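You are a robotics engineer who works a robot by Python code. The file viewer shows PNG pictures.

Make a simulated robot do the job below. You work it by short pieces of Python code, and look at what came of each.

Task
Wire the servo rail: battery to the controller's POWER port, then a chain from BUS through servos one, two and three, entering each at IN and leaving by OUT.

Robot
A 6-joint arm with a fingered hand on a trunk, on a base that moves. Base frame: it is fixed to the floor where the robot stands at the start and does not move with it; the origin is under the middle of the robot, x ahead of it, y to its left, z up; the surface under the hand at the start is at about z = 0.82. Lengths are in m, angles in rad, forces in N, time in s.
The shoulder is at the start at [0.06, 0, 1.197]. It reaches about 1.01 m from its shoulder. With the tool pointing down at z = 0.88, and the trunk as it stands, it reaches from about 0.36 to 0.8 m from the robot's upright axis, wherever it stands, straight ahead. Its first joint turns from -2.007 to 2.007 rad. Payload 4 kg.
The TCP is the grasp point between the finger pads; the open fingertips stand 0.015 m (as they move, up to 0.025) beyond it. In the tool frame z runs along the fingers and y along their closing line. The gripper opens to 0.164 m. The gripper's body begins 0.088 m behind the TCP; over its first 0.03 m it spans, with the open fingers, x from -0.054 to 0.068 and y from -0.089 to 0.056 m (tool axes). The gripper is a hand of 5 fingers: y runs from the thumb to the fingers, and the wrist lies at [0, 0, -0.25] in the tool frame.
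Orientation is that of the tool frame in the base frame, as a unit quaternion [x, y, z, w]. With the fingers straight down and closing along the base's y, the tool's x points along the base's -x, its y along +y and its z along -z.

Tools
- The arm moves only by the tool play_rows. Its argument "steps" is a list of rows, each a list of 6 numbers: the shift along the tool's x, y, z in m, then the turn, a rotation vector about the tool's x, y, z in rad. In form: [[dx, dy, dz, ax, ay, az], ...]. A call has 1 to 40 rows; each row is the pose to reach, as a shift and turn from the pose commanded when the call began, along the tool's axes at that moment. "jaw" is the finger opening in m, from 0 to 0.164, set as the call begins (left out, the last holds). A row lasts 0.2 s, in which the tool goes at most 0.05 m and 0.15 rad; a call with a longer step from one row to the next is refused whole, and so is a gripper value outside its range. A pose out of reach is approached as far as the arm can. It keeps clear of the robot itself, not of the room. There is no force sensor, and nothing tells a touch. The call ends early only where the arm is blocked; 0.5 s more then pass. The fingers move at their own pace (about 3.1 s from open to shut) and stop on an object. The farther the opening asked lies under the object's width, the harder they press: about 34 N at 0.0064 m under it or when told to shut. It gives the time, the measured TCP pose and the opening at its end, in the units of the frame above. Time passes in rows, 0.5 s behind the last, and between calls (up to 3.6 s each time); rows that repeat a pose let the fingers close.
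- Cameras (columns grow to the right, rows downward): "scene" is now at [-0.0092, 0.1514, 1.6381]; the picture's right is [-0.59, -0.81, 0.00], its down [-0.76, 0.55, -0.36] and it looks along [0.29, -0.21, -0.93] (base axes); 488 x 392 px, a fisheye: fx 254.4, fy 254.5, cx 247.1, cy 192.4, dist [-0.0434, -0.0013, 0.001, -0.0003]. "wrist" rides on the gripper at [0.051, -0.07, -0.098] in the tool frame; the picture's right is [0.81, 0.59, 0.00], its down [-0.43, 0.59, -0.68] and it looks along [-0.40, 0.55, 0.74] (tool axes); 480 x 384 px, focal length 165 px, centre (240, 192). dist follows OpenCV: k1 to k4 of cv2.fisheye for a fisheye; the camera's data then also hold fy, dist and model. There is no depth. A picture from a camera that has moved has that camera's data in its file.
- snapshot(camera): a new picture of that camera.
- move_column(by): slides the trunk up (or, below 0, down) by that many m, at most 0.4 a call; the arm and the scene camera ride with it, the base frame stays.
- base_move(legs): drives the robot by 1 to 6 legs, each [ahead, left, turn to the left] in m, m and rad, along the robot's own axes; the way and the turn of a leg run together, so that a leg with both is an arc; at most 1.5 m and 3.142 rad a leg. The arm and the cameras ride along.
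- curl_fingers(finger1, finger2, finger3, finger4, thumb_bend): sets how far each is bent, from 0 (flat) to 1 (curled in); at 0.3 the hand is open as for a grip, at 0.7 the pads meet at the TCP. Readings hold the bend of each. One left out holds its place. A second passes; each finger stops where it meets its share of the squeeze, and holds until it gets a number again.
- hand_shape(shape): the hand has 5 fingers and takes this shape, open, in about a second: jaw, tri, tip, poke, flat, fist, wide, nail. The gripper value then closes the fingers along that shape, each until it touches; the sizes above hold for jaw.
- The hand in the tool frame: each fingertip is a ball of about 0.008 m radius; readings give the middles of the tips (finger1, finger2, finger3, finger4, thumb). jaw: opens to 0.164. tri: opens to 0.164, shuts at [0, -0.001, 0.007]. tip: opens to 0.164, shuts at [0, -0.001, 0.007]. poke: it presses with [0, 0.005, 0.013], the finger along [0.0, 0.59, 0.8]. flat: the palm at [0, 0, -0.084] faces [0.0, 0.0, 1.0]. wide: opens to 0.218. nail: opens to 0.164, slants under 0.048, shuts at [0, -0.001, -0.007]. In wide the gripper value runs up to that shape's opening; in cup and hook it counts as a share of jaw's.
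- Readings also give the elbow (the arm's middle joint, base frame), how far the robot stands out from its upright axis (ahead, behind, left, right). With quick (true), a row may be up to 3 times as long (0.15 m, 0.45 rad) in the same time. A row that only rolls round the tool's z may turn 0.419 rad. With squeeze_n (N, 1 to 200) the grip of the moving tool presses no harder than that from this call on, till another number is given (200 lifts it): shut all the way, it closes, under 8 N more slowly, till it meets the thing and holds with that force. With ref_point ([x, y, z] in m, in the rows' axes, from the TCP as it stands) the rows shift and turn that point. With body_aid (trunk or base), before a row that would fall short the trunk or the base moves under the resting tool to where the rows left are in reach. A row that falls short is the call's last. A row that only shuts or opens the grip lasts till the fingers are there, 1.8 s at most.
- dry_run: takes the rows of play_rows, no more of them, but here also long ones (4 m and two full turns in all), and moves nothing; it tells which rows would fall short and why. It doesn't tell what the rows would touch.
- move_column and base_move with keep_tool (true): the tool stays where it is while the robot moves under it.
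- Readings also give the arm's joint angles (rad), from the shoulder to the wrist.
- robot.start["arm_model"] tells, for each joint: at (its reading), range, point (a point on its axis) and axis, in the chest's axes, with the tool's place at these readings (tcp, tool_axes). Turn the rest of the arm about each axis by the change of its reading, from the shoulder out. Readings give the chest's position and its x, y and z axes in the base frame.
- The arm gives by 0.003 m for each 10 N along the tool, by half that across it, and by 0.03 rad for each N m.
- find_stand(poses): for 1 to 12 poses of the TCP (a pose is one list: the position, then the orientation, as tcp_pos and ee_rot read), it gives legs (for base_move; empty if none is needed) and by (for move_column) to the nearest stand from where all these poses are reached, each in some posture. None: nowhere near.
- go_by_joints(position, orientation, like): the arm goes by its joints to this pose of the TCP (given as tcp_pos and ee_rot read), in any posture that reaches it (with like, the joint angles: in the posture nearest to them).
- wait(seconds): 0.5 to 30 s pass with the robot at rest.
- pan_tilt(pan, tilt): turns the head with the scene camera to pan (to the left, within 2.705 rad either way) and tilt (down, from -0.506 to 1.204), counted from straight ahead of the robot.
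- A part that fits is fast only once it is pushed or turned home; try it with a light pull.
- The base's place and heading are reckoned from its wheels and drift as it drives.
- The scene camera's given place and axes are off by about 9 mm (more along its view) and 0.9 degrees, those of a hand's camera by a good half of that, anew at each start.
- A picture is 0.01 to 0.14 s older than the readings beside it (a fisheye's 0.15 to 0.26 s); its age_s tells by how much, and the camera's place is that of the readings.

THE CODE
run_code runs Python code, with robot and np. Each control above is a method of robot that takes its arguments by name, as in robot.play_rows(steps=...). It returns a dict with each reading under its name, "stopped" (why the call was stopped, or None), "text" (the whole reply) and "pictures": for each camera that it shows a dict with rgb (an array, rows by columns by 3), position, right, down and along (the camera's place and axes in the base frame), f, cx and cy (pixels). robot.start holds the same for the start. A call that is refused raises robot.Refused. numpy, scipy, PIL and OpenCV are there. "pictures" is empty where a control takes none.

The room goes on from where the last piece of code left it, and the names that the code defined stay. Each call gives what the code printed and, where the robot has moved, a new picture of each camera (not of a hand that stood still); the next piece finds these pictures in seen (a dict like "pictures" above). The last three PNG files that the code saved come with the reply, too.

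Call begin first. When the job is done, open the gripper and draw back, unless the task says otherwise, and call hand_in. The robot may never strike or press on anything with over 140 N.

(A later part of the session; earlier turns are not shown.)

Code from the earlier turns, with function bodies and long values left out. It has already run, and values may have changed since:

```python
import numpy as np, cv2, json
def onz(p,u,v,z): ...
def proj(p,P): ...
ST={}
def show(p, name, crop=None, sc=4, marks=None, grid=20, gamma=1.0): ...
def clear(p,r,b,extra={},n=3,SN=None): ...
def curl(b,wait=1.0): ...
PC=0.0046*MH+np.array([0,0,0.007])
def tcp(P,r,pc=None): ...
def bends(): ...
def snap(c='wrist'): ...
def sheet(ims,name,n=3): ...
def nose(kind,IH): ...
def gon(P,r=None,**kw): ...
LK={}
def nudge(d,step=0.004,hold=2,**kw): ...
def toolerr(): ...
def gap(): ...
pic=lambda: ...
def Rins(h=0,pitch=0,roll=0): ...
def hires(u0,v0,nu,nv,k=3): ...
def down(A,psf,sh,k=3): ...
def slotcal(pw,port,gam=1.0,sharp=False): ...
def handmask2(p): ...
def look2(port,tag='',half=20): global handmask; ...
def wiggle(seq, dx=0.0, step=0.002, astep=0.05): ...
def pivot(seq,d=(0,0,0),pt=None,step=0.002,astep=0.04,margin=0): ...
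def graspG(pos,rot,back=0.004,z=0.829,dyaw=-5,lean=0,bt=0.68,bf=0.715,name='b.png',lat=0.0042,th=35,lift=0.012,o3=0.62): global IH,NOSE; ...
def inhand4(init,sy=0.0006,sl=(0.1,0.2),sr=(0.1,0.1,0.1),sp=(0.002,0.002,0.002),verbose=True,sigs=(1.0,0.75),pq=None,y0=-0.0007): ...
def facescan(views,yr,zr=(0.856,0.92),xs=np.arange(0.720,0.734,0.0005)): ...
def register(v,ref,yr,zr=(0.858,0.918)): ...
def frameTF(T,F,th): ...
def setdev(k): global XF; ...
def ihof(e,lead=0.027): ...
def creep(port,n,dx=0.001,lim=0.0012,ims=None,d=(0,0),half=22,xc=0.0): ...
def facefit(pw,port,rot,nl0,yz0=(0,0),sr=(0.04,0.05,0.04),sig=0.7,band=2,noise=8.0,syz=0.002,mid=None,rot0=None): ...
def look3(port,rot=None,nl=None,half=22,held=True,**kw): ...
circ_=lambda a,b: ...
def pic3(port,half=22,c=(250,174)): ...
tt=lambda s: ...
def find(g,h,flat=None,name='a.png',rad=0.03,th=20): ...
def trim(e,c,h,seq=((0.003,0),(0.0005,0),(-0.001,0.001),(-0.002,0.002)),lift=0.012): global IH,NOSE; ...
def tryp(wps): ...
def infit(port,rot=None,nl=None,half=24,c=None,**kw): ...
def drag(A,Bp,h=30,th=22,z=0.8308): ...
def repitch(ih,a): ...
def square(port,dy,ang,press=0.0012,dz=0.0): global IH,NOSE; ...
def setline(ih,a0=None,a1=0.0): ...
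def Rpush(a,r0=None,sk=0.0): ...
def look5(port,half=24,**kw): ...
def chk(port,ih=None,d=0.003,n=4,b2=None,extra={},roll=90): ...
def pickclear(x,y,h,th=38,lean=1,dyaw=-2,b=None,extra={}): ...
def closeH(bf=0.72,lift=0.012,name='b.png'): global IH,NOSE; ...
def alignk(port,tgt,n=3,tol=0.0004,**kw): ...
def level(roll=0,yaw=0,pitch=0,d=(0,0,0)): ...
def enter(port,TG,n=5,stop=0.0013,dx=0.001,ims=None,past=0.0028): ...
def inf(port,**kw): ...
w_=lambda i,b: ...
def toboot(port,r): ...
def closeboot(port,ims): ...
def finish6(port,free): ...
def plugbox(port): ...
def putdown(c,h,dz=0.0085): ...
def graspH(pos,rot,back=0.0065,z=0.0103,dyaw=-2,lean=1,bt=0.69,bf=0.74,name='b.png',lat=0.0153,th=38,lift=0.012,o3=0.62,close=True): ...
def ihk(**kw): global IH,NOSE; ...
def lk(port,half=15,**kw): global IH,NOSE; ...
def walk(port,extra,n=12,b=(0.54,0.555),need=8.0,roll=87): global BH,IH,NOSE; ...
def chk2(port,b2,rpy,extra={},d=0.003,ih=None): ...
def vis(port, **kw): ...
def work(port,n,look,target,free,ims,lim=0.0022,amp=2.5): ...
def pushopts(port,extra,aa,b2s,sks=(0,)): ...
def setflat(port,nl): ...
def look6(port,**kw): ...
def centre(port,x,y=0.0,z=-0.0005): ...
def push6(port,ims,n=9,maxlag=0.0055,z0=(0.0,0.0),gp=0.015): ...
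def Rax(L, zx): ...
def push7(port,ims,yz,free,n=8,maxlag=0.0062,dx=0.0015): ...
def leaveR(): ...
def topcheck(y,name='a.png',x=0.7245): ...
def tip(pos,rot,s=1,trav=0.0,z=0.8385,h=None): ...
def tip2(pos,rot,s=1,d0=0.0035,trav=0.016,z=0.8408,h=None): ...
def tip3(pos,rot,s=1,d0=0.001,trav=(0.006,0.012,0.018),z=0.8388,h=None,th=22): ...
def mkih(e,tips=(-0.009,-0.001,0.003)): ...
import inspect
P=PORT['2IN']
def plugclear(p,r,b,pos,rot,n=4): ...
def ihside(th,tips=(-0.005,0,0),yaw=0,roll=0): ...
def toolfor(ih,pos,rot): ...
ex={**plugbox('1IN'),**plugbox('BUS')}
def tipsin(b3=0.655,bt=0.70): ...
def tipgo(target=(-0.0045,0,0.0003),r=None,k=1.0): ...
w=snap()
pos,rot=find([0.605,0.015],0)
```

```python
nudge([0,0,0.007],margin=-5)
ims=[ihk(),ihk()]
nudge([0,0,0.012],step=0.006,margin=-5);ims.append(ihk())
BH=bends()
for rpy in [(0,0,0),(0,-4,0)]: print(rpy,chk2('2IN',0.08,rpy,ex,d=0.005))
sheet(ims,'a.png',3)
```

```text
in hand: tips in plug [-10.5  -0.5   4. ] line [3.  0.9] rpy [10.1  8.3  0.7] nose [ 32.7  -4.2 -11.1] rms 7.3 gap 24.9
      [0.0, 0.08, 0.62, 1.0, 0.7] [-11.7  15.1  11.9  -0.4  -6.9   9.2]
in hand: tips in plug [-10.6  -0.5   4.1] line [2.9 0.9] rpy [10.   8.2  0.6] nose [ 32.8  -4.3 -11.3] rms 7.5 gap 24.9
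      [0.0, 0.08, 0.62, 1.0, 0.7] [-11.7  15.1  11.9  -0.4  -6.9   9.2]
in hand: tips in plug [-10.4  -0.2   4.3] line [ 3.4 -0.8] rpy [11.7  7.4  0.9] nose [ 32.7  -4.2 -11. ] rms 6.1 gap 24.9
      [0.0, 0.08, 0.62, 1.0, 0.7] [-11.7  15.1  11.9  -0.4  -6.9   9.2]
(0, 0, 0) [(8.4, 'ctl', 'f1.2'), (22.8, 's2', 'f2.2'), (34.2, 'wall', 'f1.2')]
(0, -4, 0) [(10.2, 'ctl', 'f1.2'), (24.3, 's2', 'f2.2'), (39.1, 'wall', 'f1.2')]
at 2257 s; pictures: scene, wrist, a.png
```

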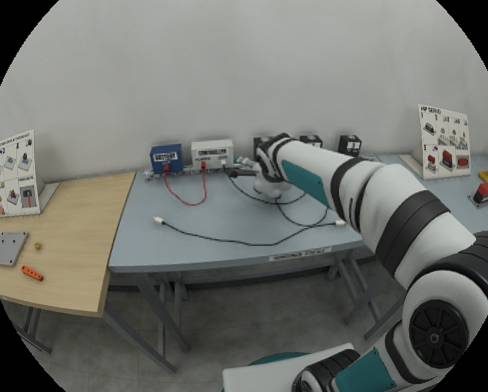

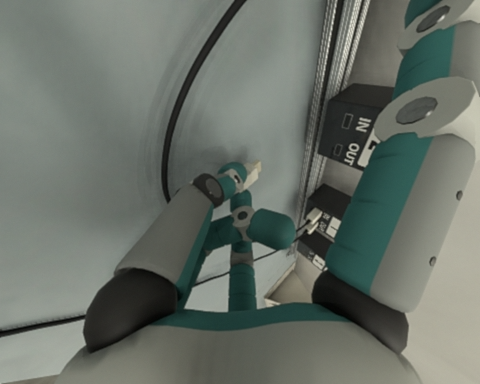

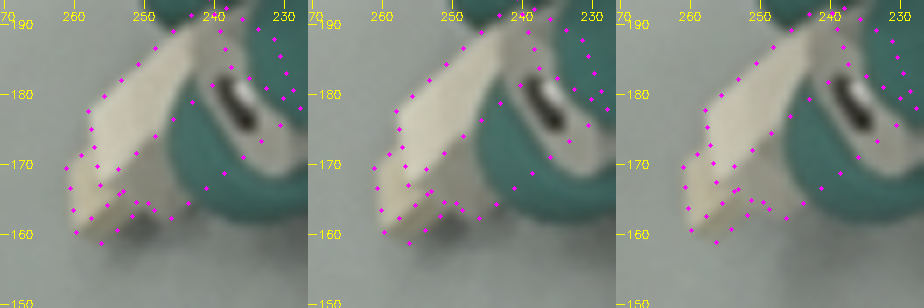

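```python
r=Rins(0,0,0)
gon(P+[-0.05,0,-0.008],r,step=0.012,quiet=True)
gon(P+[-0.012,0,0],r,step=0.01,hold=2,quiet=True)
LK['c']=(255,166)
ims=[lk('2IN')]
e=LK['e'];level(d=(0.005,-e[1],-e[2]));ims.append(lk('2IN'))
sheet(ims,'a.png',2)
```

```text
e -8.4 -4.4 -1.6 | ray -15.5 -10.3 | rpy 0.2 -0.7 -0.7 | lag 1.9 -2.3 -0.3 | tips -10.4 -0.7 4.1 gap 24.9 th -6.9 9.2 cmdx 678.1
e -4.3 0.9 0.8 | ray -4.7 -3.7 | rpy -0.2 -0.2 1.3 | lag 1.3 -2.1 0.0 | tips -10.1 -0.7 3.7 gap 24.9 th -6.9 9.2 cmdx 683.2
at 2261 s; pictures: scene, wrist, a.png
```

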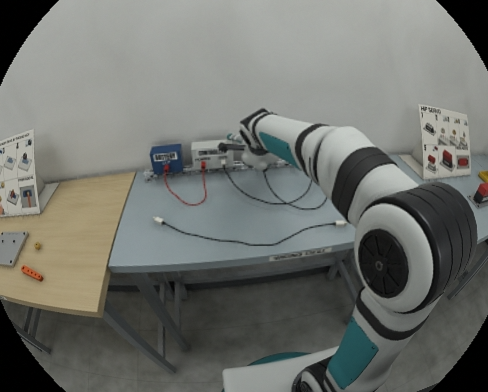

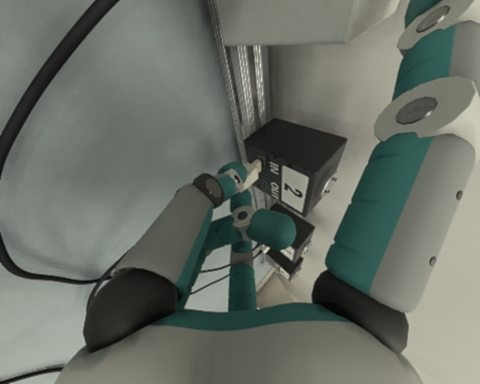

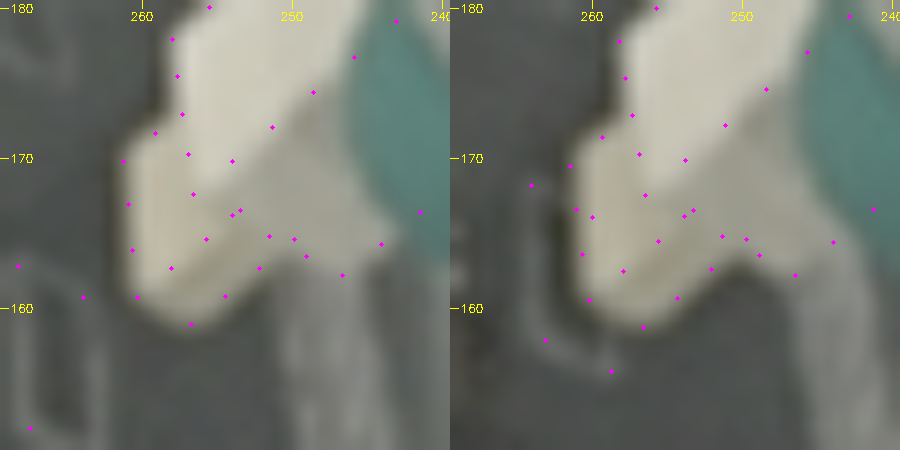

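```python
ims=[];enter('2IN',np.array([0,0,0.]),n=6,ims=ims)
sheet(ims,'a.png',3)
```

```text
e -3.8 1.3 1.0 | ray -3.7 -3.0 | rpy -0.4 -0.6 1.5 | lag 0.9 -1.3 0.5 | tips -9.9 -0.8 3.7 gap 24.9 th -6.9 9.2 cmdx 684.2
e -2.8 -0.5 -0.5 | ray -4.1 -3.4 | rpy -0.6 -0.3 1.1 | lag 0.8 -1.9 -0.1 | tips -10.0 -0.9 3.7 gap 24.9 th -6.9 9.2 cmdx 685.2
e -1.5 -0.2 -0.7 | ray -2.2 -2.3 | rpy -0.6 0.0 0.6 | lag 0.9 -1.7 -0.4 | tips -10.1 -0.8 3.7 gap 24.9 th -6.9 9.2 cmdx 686.2
e -1.6 -0.2 0.2 | ray -2.3 -1.5 | rpy -0.7 0.1 0.4 | lag 0.5 -1.7 0.1 | tips -10.3 -0.7 3.8 gap 24.9 th -6.9 9.2 cmdx 686.4
e -0.5 -0.4 0.0 | ray -1.1 -0.5 | rpy -0.4 0.2 0.5 | lag 0.8 -2.0 0.1 | tips -10.1 -0.8 3.8 gap 24.9 th -6.9 9.2 cmdx 687.4
e 0.3 0.9 -0.1 | ray 1.2 0.2 | rpy -0.5 0.1 0.7 | lag 0.5 -1.1 0.0 | tips -10.2 -0.6 3.9 gap 24.9 th -6.9 9.2 cmdx 688.4
at 2265 s; pictures: scene, wrist, a.png
```

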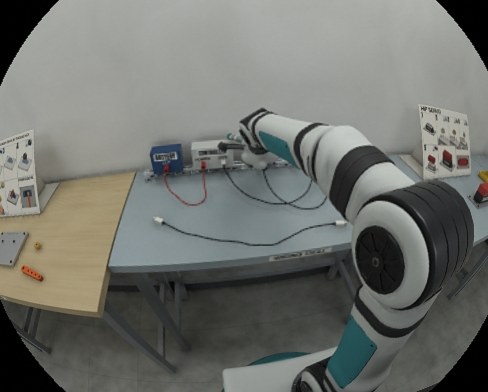

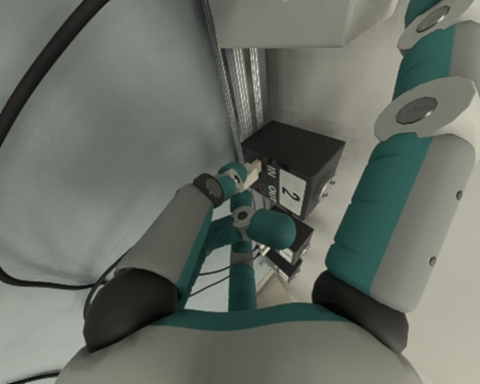

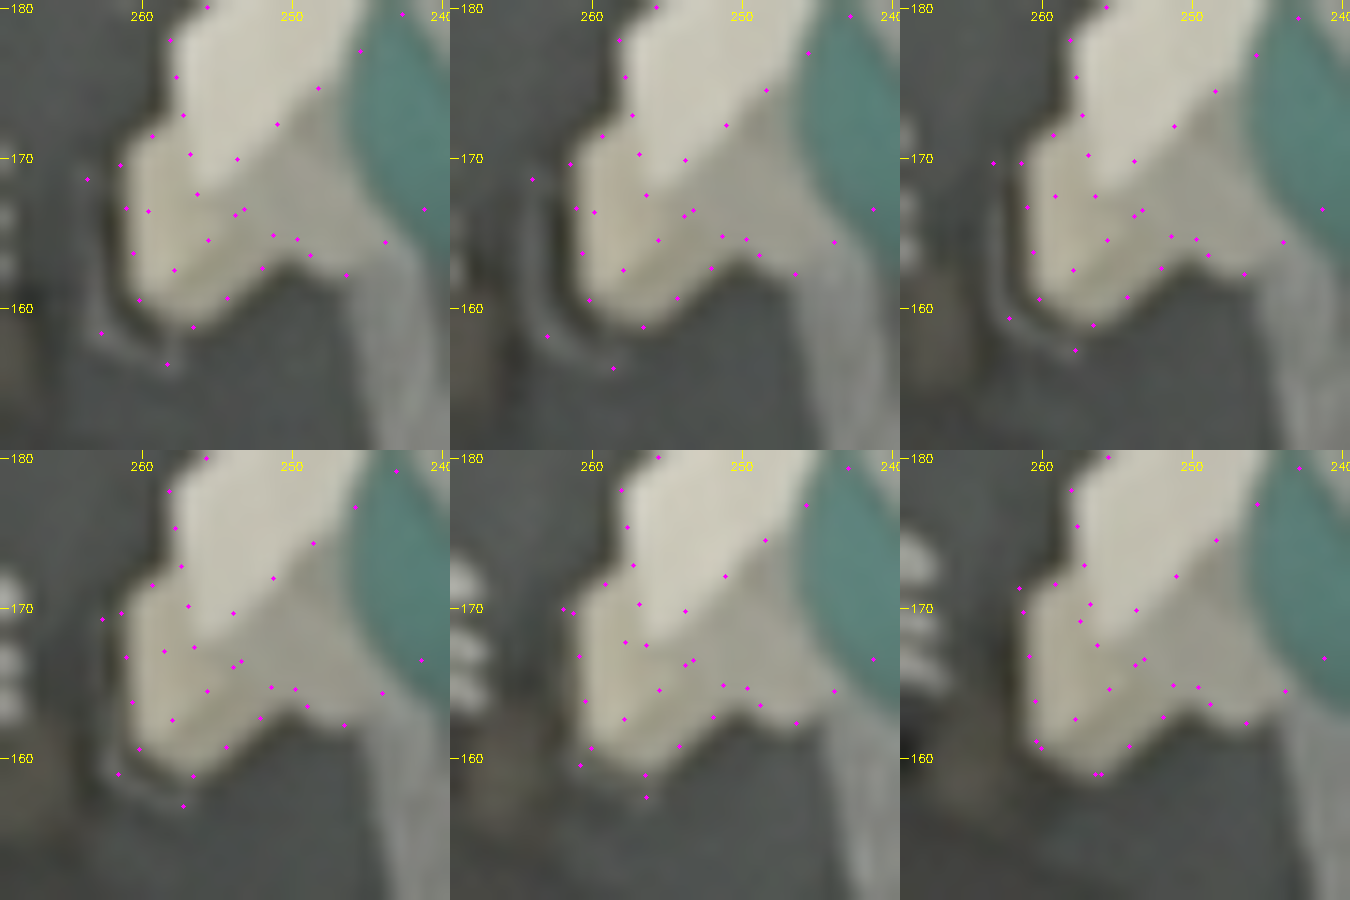

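```python
ims=[]
def st1(d):
    nudge(np.array(d)*1e-3);ims.append(lk('2IN'));print('      meas-cmd',((ST['p']-ST['cp'])*1000).round(2))
st1([0,-0.6,0]);st1([0.7,0,0]);st1([0.7,0,0])
sheet(ims,'a.png',3)
```

```text
e 0.3 -0.5 -0.3 | ray -0.2 -0.0 | rpy -1.0 -0.1 0.4 | lag 0.4 -1.6 -0.2 | tips -10.4 -0.4 4.1 gap 24.9 th -6.9 9.2 cmdx 688.4
      meas-cmd [ 1.85 -0.26 -0.53]
e 1.4 -1.2 -0.9 | ray 0.6 0.6 | rpy -0.6 0.6 -0.3 | lag 0.7 -2.0 -0.4 | tips -10.5 -0.6 4.0 gap 24.9 th -6.9 9.2 cmdx 689.1
      meas-cmd [ 1.4  -0.44 -1.23]
e 1.2 -0.8 -0.6 | ray 0.7 0.6 | rpy -0.6 0.2 0.2 | lag 0.0 -2.0 -0.4 | tips -10.2 -0.7 3.9 gap 24.9 th -6.9 9.2 cmdx 689.8
      meas-cmd [ 0.61 -0.41 -1.23]
at 2267 s; pictures: scene, wrist, a.png
```

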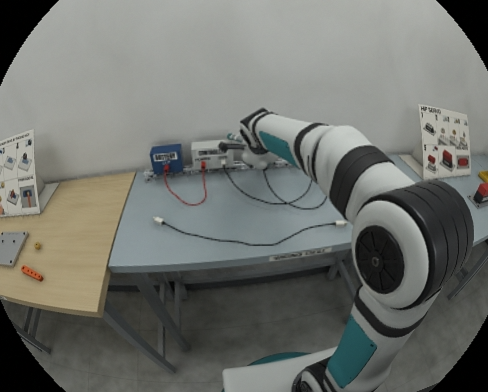

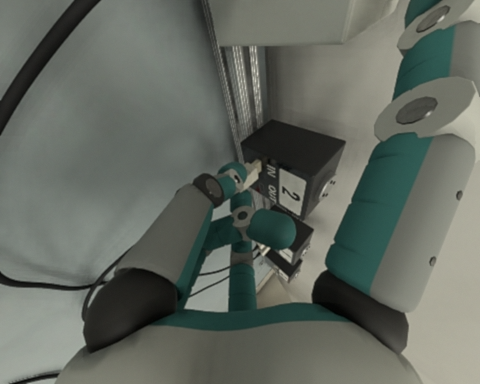

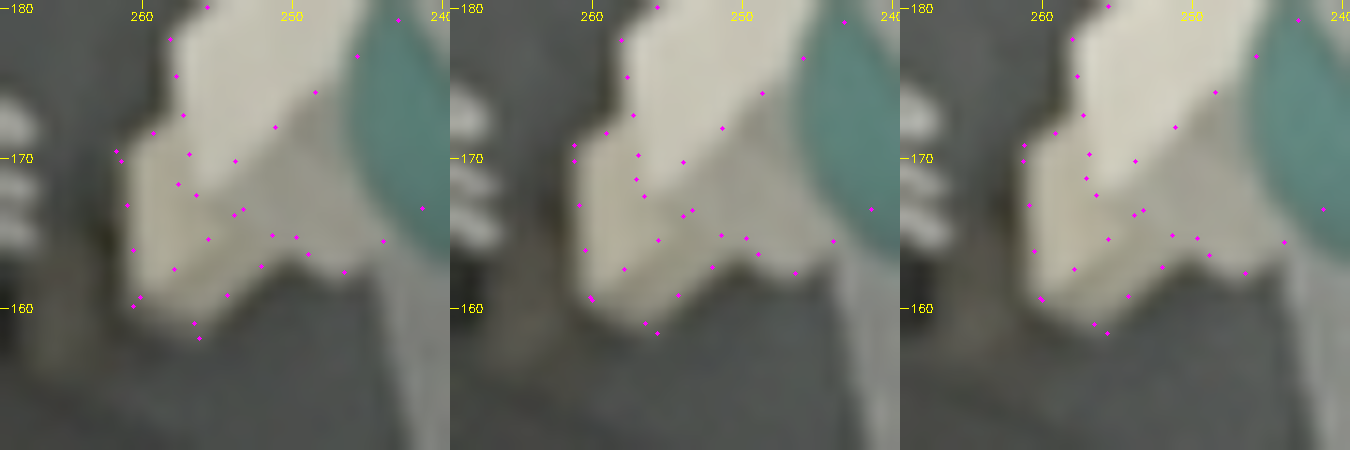

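```python
ims=[]
wiggle([(-0.3,-0.3,2,0,0),(-0.5,-0.6,-2,0,0),(-0.4,-0.4,0,0,0)],dx=0.0004);ims.append(lk('2IN'));print('      meas-cmd',((ST['p']-ST['cp'])*1000).round(2))
st1([0.8,0,0])
setflat('2IN',0.0085);LK['im']=inf('2IN');ims.append(cv2.resize(LK['im'],(450,450)))
sheet(ims,'a.png',3)
```

```text
e 2.4 -1.8 -0.8 | ray 1.4 1.7 | rpy -0.6 0.9 -1.0 | lag 0.5 -1.9 0.3 | tips -10.6 -0.7 4.0 gap 24.9 th -6.9 9.2 cmdx 690.2
      meas-cmd [ 2.86  0.4  -0.53]
e 2.4 -1.4 -0.7 | ray 1.8 1.9 | rpy -0.7 0.8 -0.7 | lag -0.3 -1.5 0.4 | tips -10.6 -0.6 4.0 gap 24.9 th -6.9 9.2 cmdx 691.0
      meas-cmd [ 2.02  0.63 -0.43]
visible 9.05 yz [1.62 1.7 ] rpy [-0.2  1.6 -1.9] rms 9.9 | tool vs cmd [-0.2 -1.6  0.3] tips [-31.4 -11.8   5.8] [-30.2  13.    5.3]
at 2269 s; pictures: scene, wrist, a.png
```

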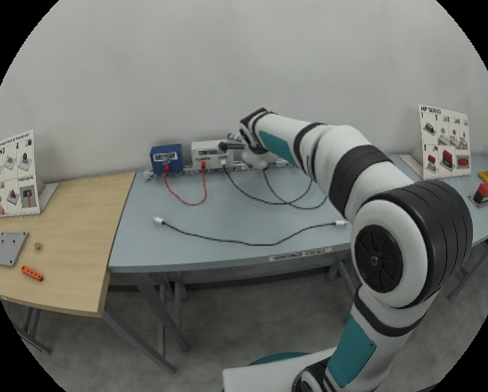

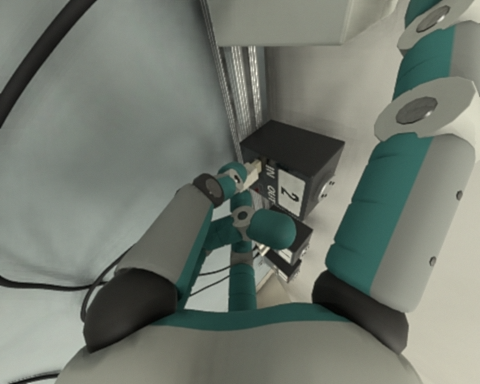

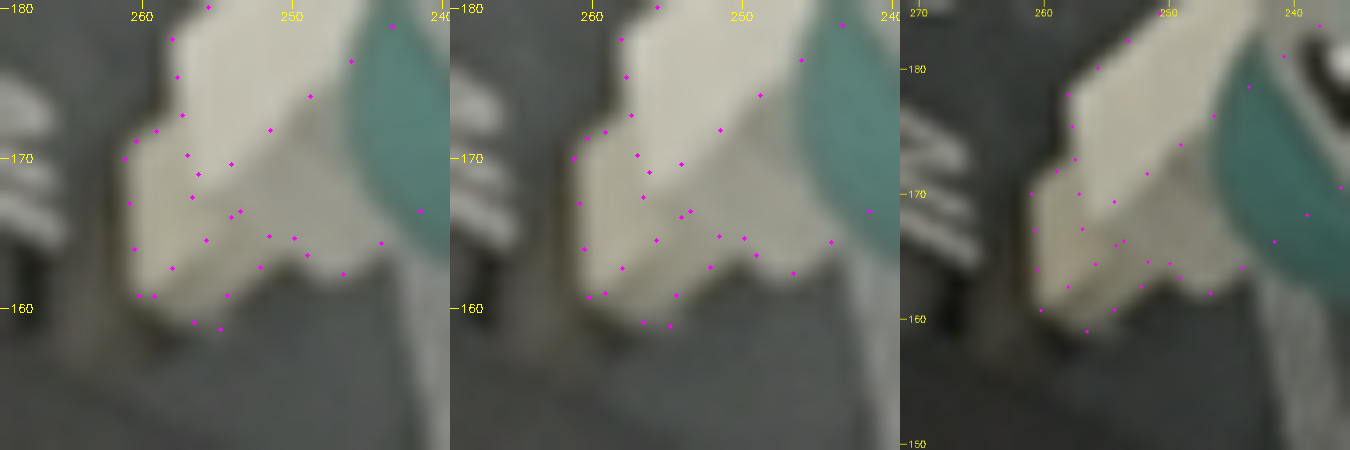

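```python
ims=[]
st1([-2,0,0]);st1([0,-1.0,-1.3]);st1([1,0,0]);st1([0.8,0,0]);st1([0.8,0,0]);st1([0.8,0,0])
sheet(ims,'a.png',3)
```

```text
e 0.5 -0.9 -0.8 | ray -0.2 -0.3 | rpy -0.6 0.5 -0.2 | lag 0.0 -1.3 -0.0 | tips -10.4 -0.6 4.0 gap 24.9 th -6.9 9.2 cmdx 689.0
      meas-cmd [ 2.41  0.82 -0.53]
e 1.2 -2.7 -1.3 | ray -1.1 -0.0 | rpy -0.8 0.8 -0.9 | lag 0.5 -1.8 1.0 | tips -10.6 -0.7 4.0 gap 24.9 th -6.9 9.2 cmdx 689.0
      meas-cmd [ 2.88 -0.32  0.07]
e 2.0 -2.9 -1.6 | ray -0.3 0.5 | rpy -1.2 0.6 -1.1 | lag 0.1 -1.7 0.8 | tips -10.8 -0.5 4.2 gap 24.9 th -6.9 9.2 cmdx 690.0
      meas-cmd [ 0.88 -1.16  0.47]
e 2.8 -3.8 -3.2 | ray -0.1 -0.2 | rpy -1.0 2.4 -2.2 | lag 0.3 -2.2 0.4 | tips -10.8 -0.8 4.3 gap 24.9 th -6.9 9.2 cmdx 690.8
      meas-cmd [ 0.6  -0.17 -0.43]
e 3.1 -3.2 -2.9 | ray 0.9 0.4 | rpy 0.3 1.6 -2.4 | lag 0.3 -1.3 0.4 | tips -10.2 -0.7 3.9 gap 25.4 th -6.9 9.2 cmdx 691.6
      meas-cmd [0.93 0.73 0.37]
e 3.2 -3.1 -2.9 | ray 1.1 0.5 | rpy 1.0 1.9 -2.5 | lag -0.3 -1.2 0.5 | tips -10.1 -0.7 4.0 gap 25.4 th -6.9 9.2 cmdx 692.4
      meas-cmd [0.44 0.74 0.47]
at 2273 s; pictures: scene, wrist, a.png
```

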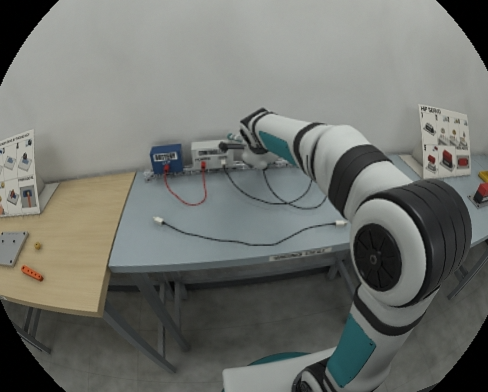

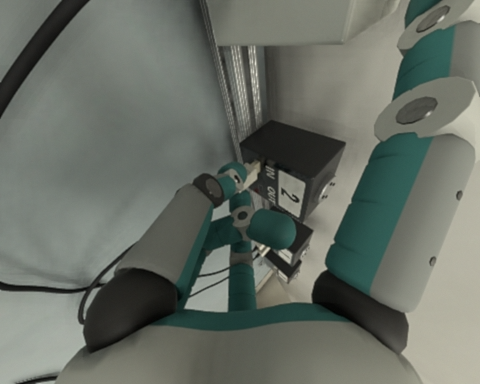

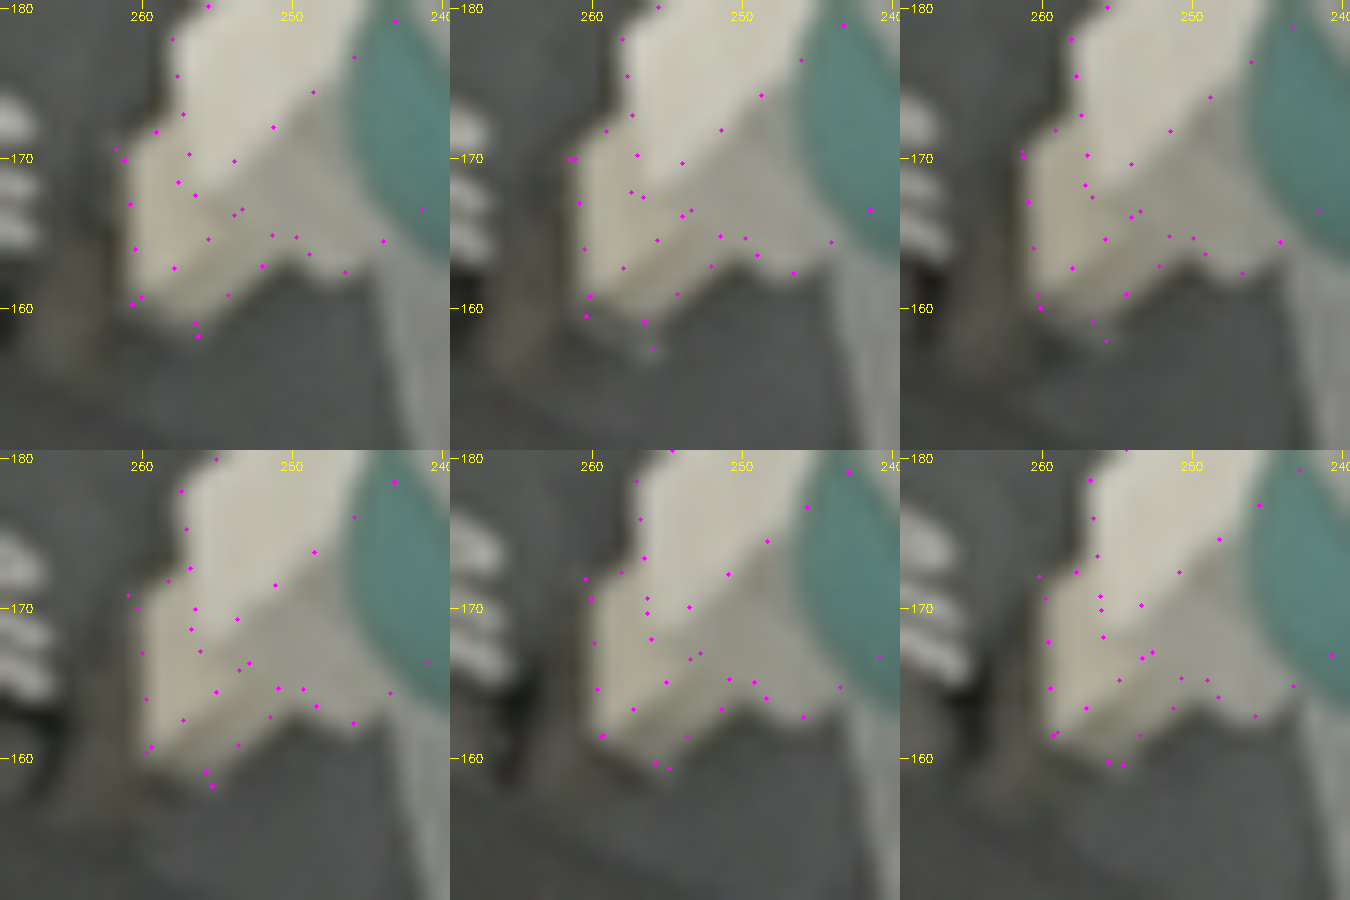

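```python
setflat('2IN',0.0085);ims=[inf('2IN'),inf('2IN')]
w=LK['pw'];ims.append(show(w,None,(236,150,272,186),16,grid=10,gamma=0.5))
sheet(ims,'a.png',3);print(ST['r']['fingertips'],ST['r']['joint angles'])
```

```text
visible 8.58 yz [1.13 0.49] rpy [ 1.5  0.3 -1. ] rms 9.5 | tool vs cmd [-0.3 -1.2  0.5] tips [-30.  -12.9   3.6] [-28.9  12.4   4.2]
visible 8.68 yz [1.23 0.52] rpy [ 1.6  0.7 -1.3] rms 10.6 | tool vs cmd [-0.3 -1.2  0.5] tips [-30.  -12.9   3.6] [-28.9  12.4   4.2]
[[0.1115, -0.036, -0.011], [0.0685, 0.0944, -0.0102], [-0.0125, 0.0151, 0.0128], [0.0204, 0.0053, -0.0464], [-0.0004, -0.0069, 0.0092]] [-0.154, 0.086, 0.0, 1.744, -0.442, 0.642, 1.602]
at 2273 s; pictures: a.png
```

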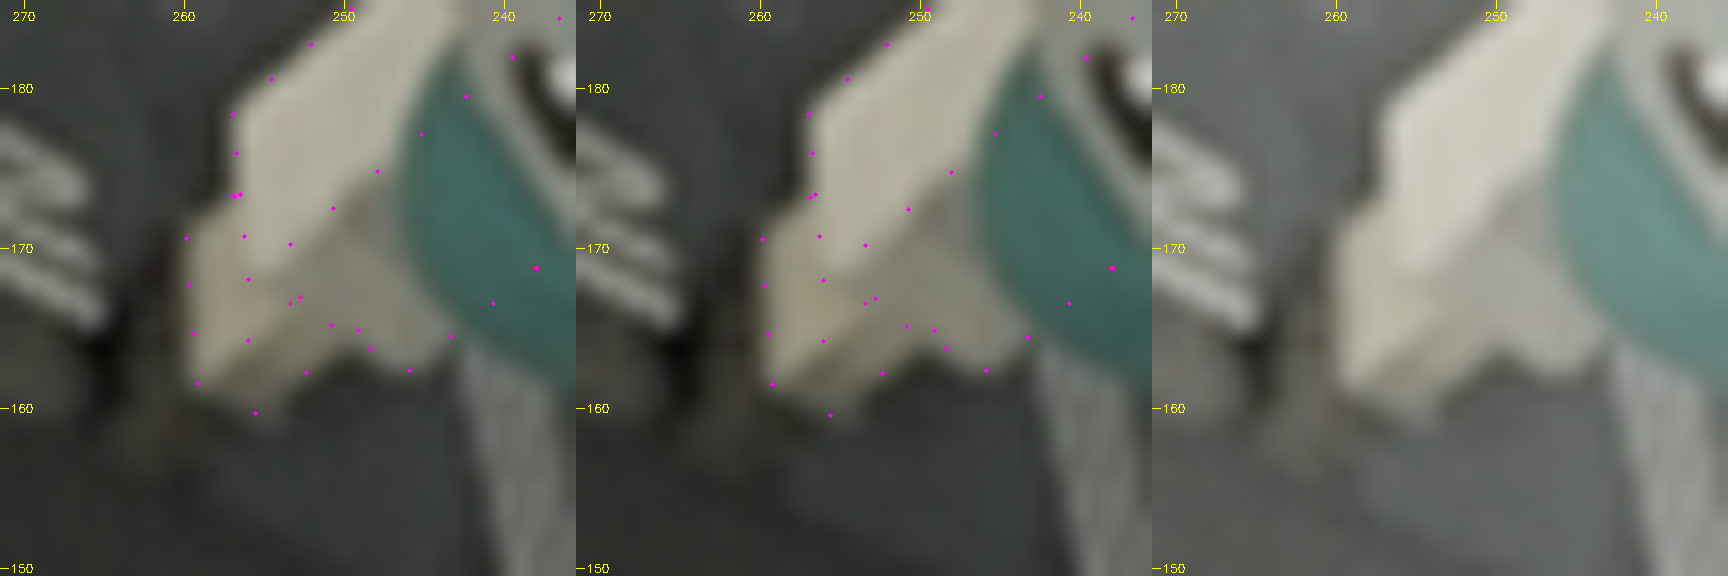

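```python
ims=[]
IH=(LK['tr'].inv().apply(LK['pos']-LK['tp']),LK['tr'].inv()*LK['rot']);NOSE=nose('w',IH)
nudge([0,-0.0004,-0.0003])
work('2IN',3,inf,0.0055,0.0006,ims,lim=0.0018)
sheet(ims,'a.png',3);print(gap(),ST['r']['fingertips'])
```

```text
visible 7.95 yz [0.59 0.47] rpy [ 2.  -1.6 -0.9] rms 10.4 | tool vs cmd [-0.4 -1.5  0.2] tips [-29.  -13.4   2.9] [-27.9  11.9   3.6]
visible 8.14 yz [0.61 0.5 ] rpy [ 1.5  0.5 -1.7] rms 8.9 | tool vs cmd [-0.8 -2.   0.6] tips [-28.8 -13.8   3.4] [-27.6  11.5   4. ]
visible 7.81 yz [0.5  0.48] rpy [ 0.8 -0.9 -0.7] rms 9.3 | tool vs cmd [-0.4 -1.9  0.7] tips [-29.  -13.1   3.3] [-26.9  11.8   4.2]
25.0 [[0.1115, -0.036, -0.011], [0.0685, 0.0944, -0.0102], [-0.013, 0.0145, 0.0122], [0.0204, 0.0053, -0.0464], [-0.0004, -0.0069, 0.0092]]
at 2279 s; pictures: scene, wrist, a.png
```

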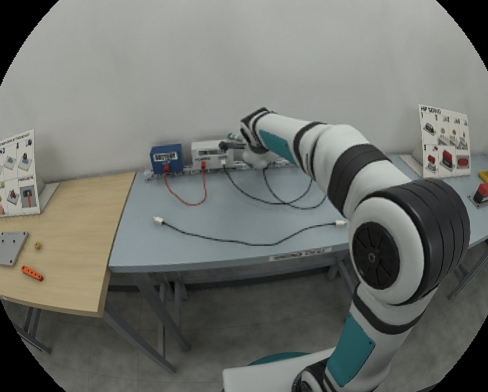

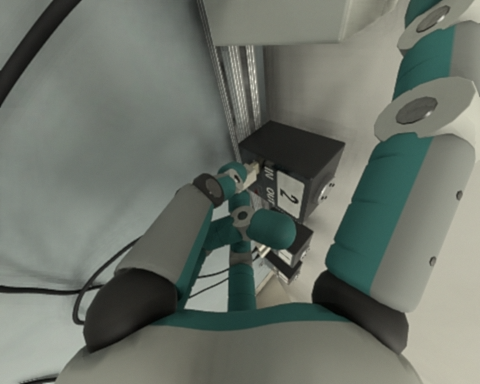

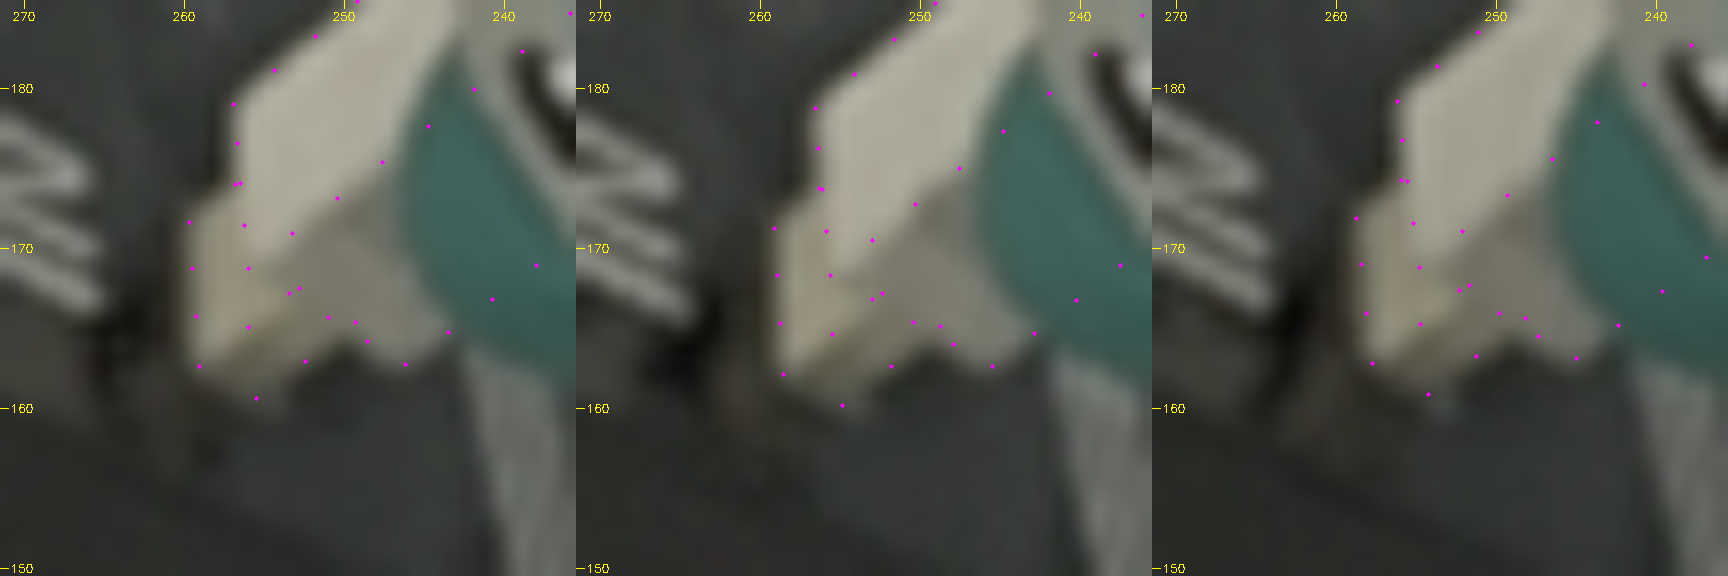

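```python
ims=[]
work('2IN',6,inf,0.0052,0.0006,ims,lim=0.0026,amp=3)
sheet(ims[-3:],'a.png',3);print(gap(),ST['r']['fingertips'],clear(LK['tp'],LK['tr'],bends(),n=3))
```

```text
visible 7.06 yz [0.4  0.55] rpy [-0.7 -1.5 -1.6] rms 9.3 | tool vs cmd [-0.5 -1.7  0.5] tips [-28.1 -12.8   3.2] [-26.   12.1   3.9]
visible 6.98 yz [0.58 0.51] rpy [ 0.   1.  -2.4] rms 9.0 | tool vs cmd [-1.  -1.8  1.3] tips [-27.5 -12.7   3.9] [-25.5  12.3   4.7]
visible 6.38 yz [0.76 0.68] rpy [-0.2 -1.  -2.5] rms 9.4 | tool vs cmd [-0.9 -1.3  1.1] tips [-26.9 -12.6   4.4] [-24.4  12.9   4.5]
visible 5.69 yz [0.66 0.67] rpy [-0.1 -1.5 -1.1] rms 9.4 | tool vs cmd [-1.2 -1.8  1.4] tips [-26.2 -12.8   4.6] [-23.7  12.7   4.8]
visible 5.65 yz [0.72 0.74] rpy [ 0.  -1.4 -2.2] rms 9.0 | tool vs cmd [-1.7 -1.6  1.4] tips [-25.6 -12.5   4.6] [-23.2  13.    4.8]
visible 5.34 yz [0.84 0.8 ] rpy [-0.1 -1.3 -2. ] rms 9.6 | tool vs cmd [-1.4 -2.1  1.3] tips [-25.4 -11.    2.2] [-21.9  12.8   4.7]
24.1 [[0.1115, -0.036, -0.011], [0.0685, 0.0944, -0.0102], [-0.0144, 0.0125, 0.0123], [0.0204, 0.0053, -0.0464], [-0.0004, -0.0069, 0.0092]] [(np.float64(9.7), 'ctl', 'f1.2'), (np.float64(15.0), 's2', 'f5.2'), (np.float64(30.3), 'wall', 'f1.2')]
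at 2292 s; pictures: scene, wrist, a.png
```

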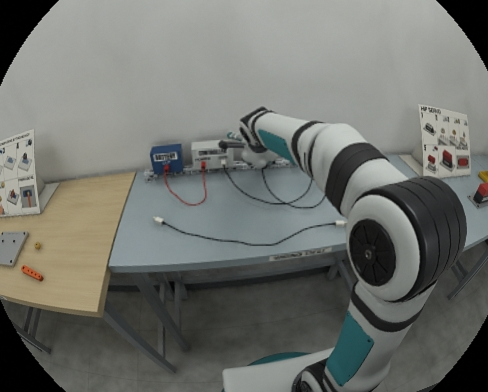

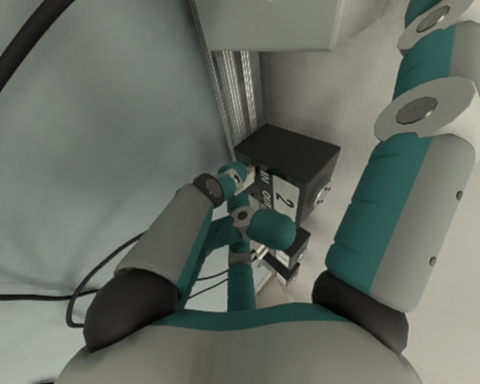

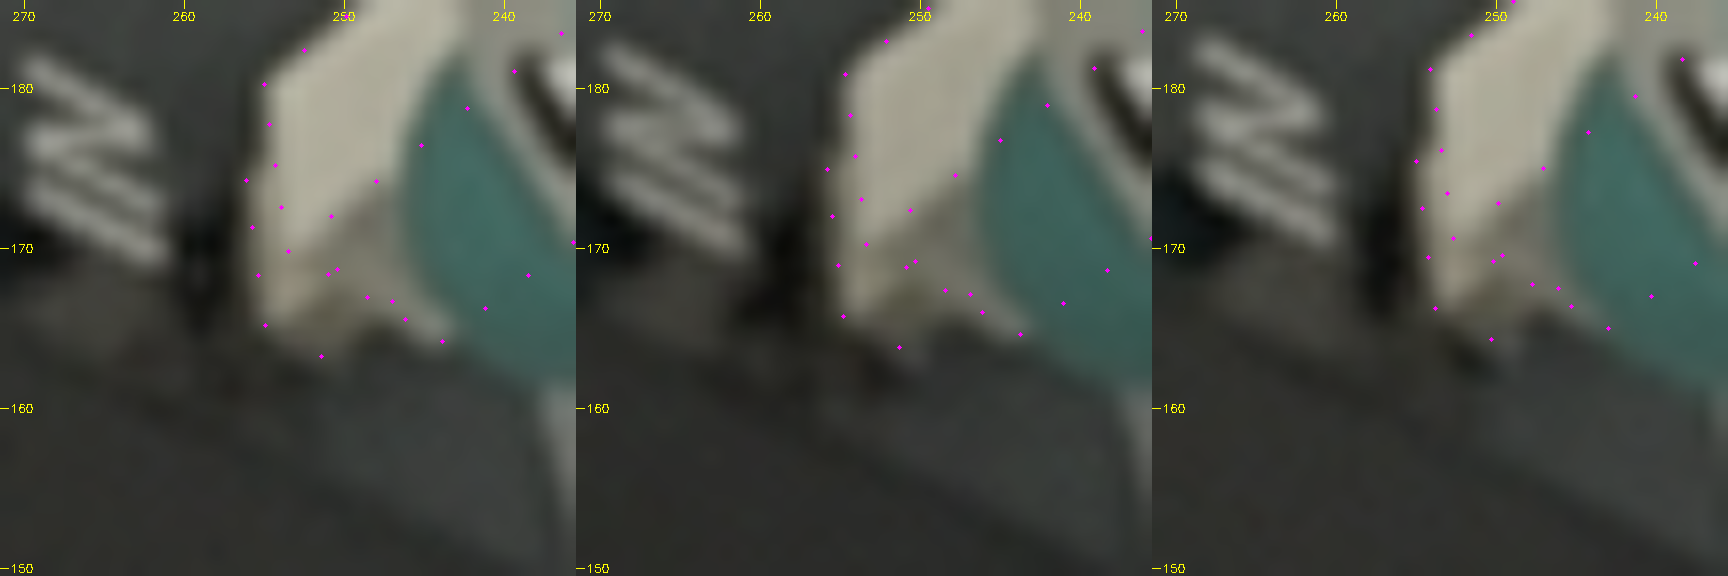

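```python
ims=[]
nudge([0,0,-0.0006])
work('2IN',4,inf,0.0035,0.0006,ims,lim=0.003,amp=3)
sheet(ims[-3:],'a.png',3);print(gap(),ST['r']['fingertips'],clear(LK['tp'],LK['tr'],bends(),n=3))
```

```text
visible 5.17 yz [0.64 0.55] rpy [-1.2 -2.6 -4.6] rms 8.7 | tool vs cmd [-1.9 -1.1  1.1] tips [-24.9  -9.8   1.6] [-21.4  14.    3.9]
visible 4.84 yz [0.55 0.21] rpy [-0.4 -1.  -4.5] rms 10.6 | tool vs cmd [-1.4 -1.1  1.5] tips [-23.2 -10.1   1.8] [-19.9  14.1   4.3]
visible 4.91 yz [0.63 0.66] rpy [ 0.2 -1.1 -4.1] rms 9.5 | tool vs cmd [-1.7 -1.5  2. ] tips [-22.6 -10.3   2.3] [-19.2  14.    4.8]
visible 4.88 yz [0.97 0.62] rpy [-1.1 -2.5 -4.1] rms 11.6 | tool vs cmd [-1.5 -1.4  1.2] tips [-21.5 -10.    1.5] [-18.1  13.5   4.7]
24.0 [[0.1115, -0.036, -0.011], [0.0685, 0.0944, -0.0102], [-0.0146, 0.0129, 0.0125], [0.0204, 0.0053, -0.0464], [-0.0003, -0.006, 0.0088]] [(np.float64(8.8), 'ctl', 'f1.2'), (np.float64(11.2), 's2', 'f5.2'), (np.float64(26.3), 'wall', 'f1.2')]
at 2301 s; pictures: scene, wrist, a.png
```

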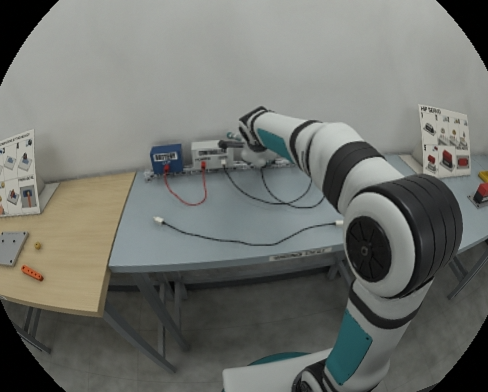

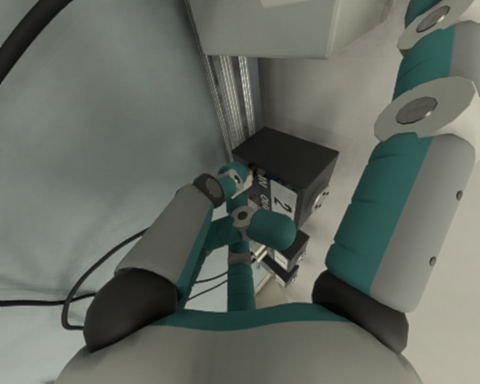

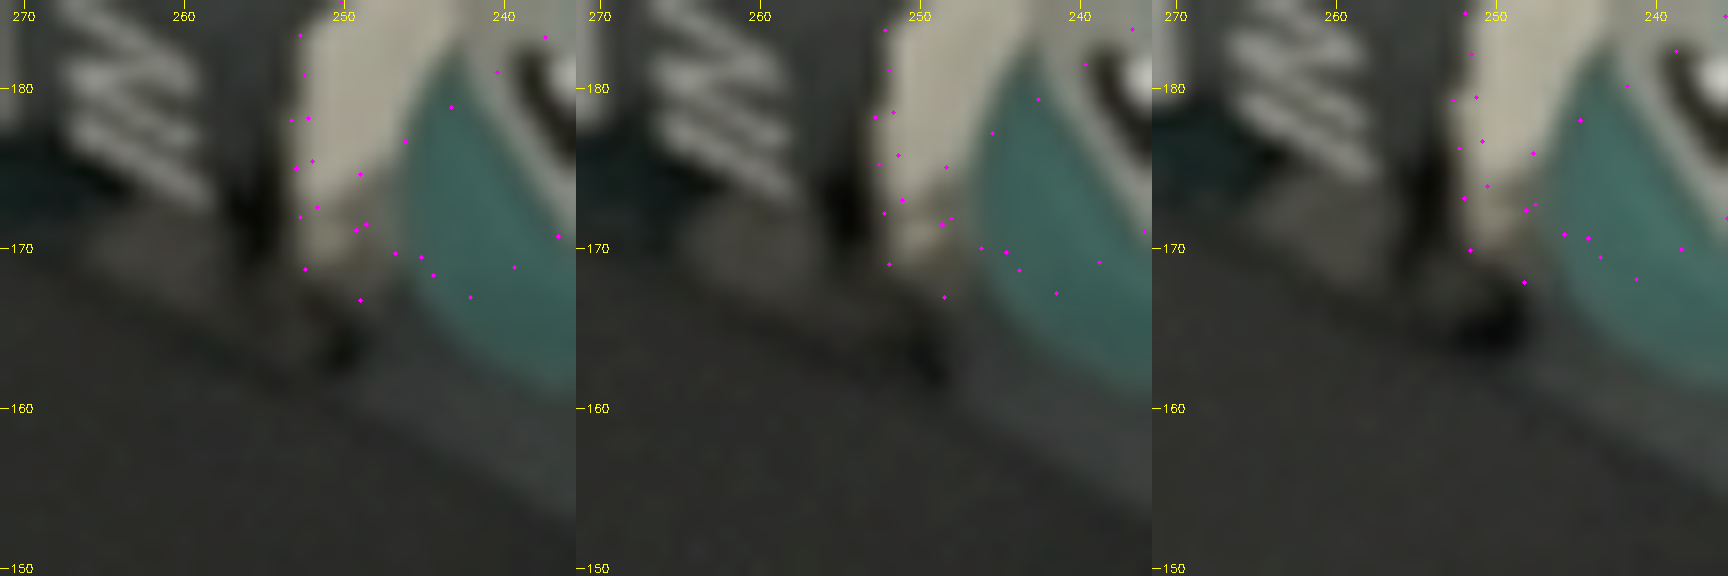

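```python
nudge([-0.0008,-0.0008,0])
curl([None,None,0.6,None,0.66],0.5)
nudge([-0.008,0,-0.001])
ims=[look6('2IN',c=(250,175),sr=(0.04,0.08,0.08))];tipsin()
sheet(ims,'a.png',1)
for a in (0,10,20,30):
    r=Rpush(a);print(a,r.as_matrix().T[2].round(2),[(float(c[0]),)+c[1:] for c in clear(tcp(P+[-0.0235,0,0],r),r,[0,0.08,0.68,1,0.70],extra=ex,n=3)])
```

```text
visible 4.07 yz [0.08 0.05] rpy [-1.7 -2.3 -6.3] rms 6.0 | tool vs cmd [ 0.3 -2.4  0.9] tips [-31.7 -21.1   6.8] [-28.7  21.2   1.5]
    PC in plug [-12.5   2.9   5.4] 42.8
now [-13.  -24.8   7.2] [-14.9  17.8   3.2] closed [-11.2 -13.8   7.7] [-12.2  11.3   5.5]
0 [ 0.67 -0.11 -0.73] [(2.7, 'ctl', 'f1.2'), (13.6, 's2', 'f3.2'), (26.5, 'wall', 'f2.2')]
10 [ 0.67  0.02 -0.74] [(10.8, 's2', 'f2.2'), (19.9, 'ctl', 'f1.2'), (26.5, 'wall', 'f2.2')]
20 [ 0.67  0.15 -0.73] [(13.5, 's2', 'f2.2'), (26.5, 'wall', 'f2.2'), (32.6, 'rail', 'f3.2')]
30 [ 0.67  0.27 -0.69] [(13.6, 's2', 'f3.2'), (26.5, 'wall', 'f2.2'), (31.3, 'rail', 'f3.2')]
at 2305 s; pictures: scene, wrist, a.png
```

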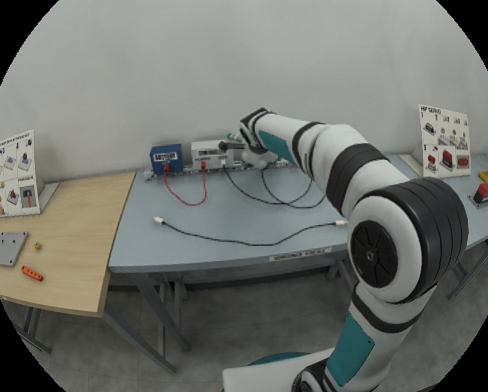

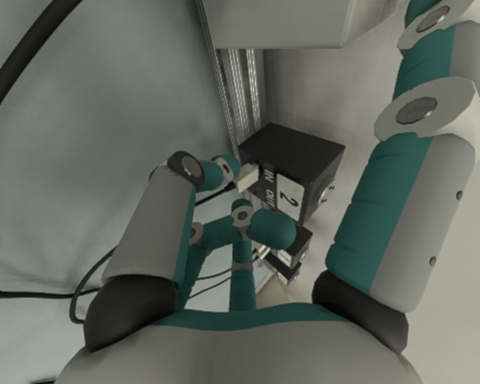

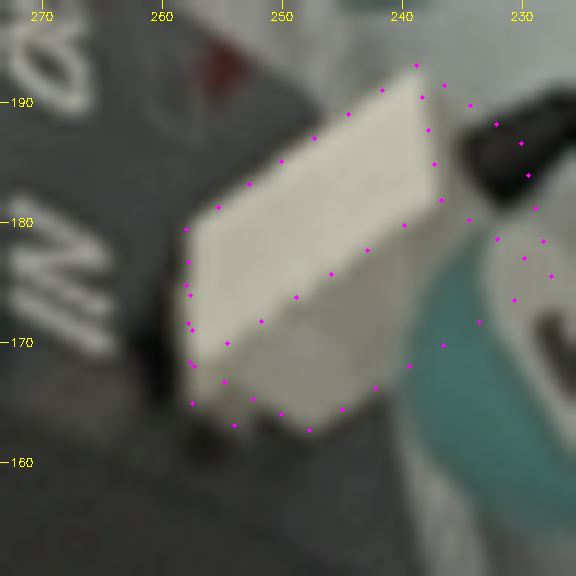

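```python
ims=[toboot('2IN',Rpush(15))]
nudge(LK['rot'].apply(np.array([-0.022,0,0])-LK['pc'])*0.9)
curl([None,None,0.645,None,0.67],0.5)
ims.append(look6('2IN',c=(250,175)))
w=LK['pw'];bc=LK['pos']+LK['rot'].apply([-0.019,0,0]);print('boot px',proj(w,bc),'PC px',proj(w,LK['tp']+LK['tr'].apply(PC)))
sheet(ims,'a.png',2)
```

```text
visible 4.53 yz [ 0.13 -0.01] rpy [-1.2 -2.  -7.9] rms 6.1 | tool vs cmd [ 0.9 -1.9  0.9] tips [-40.8 -24.2  -4.7] [-40.8  18.2   1.2]
    PC in plug [-22.8  -2.5   1.3] 42.8
visible 4.54 yz [ 0.2  -0.01] rpy [-1.2 -1.6 -7.8] rms 6.5 | tool vs cmd [ 1.  -2.1  0.4] tips [-37.9 -14.1  -3.7] [-39.3  18.2   0.5]
    PC in plug [-21.9  -0.4  -0.6] 32.6
boot px [239.27   183.4908] PC px [236.2035 185.2287]
at 2309 s; pictures: scene, wrist, a.png
```

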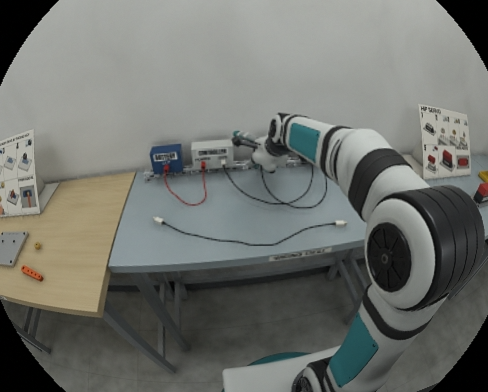

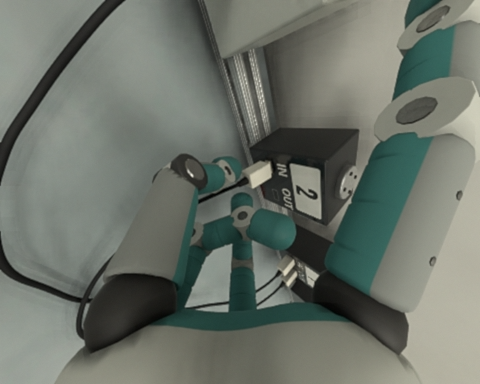

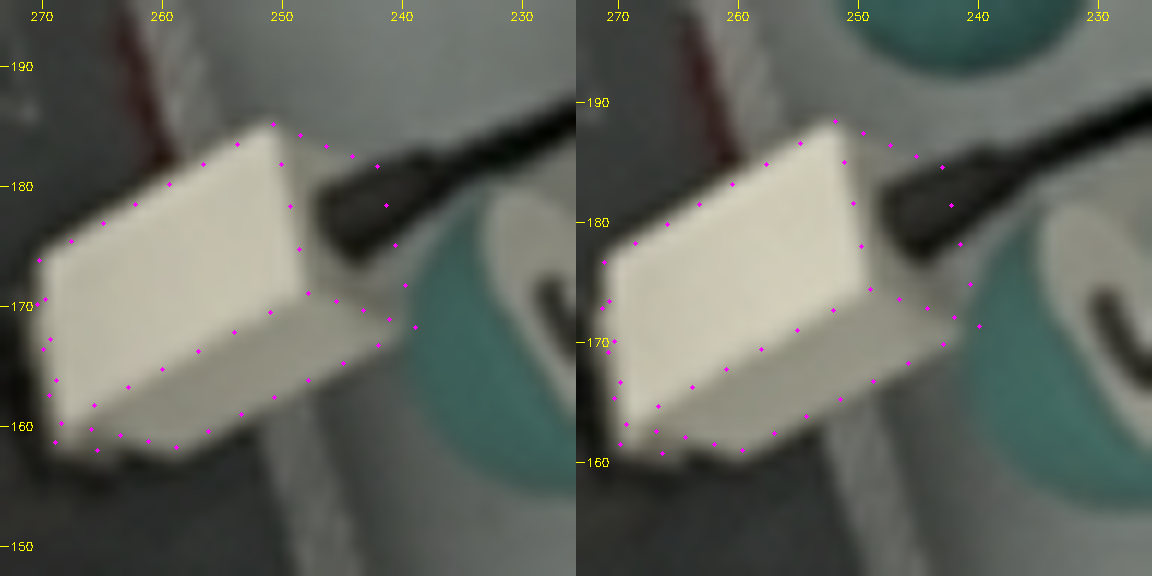

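```python
nudge([0.001,0.0,0.0002])
curl([None,None,0.70,None,0.70],0.5)
ims=[look6('2IN',c=(256,172))];free=toolerr()[0];print(free)
sheet(ims,'a.png',1)
```

```text
visible 4.58 yz [ 0.21 -0.05] rpy [ -2.   -2.1 -10. ] rms 6.0 | tool vs cmd [-0.9 -1.5 -0.2] tips [-35.6  -3.3  -2.2] [-38.3  12.9   0.2]
    PC in plug [-22.9  -1.5  -0.6] 16.7
0.0009059921671473736
at 2311 s; pictures: scene, wrist, a.png
```

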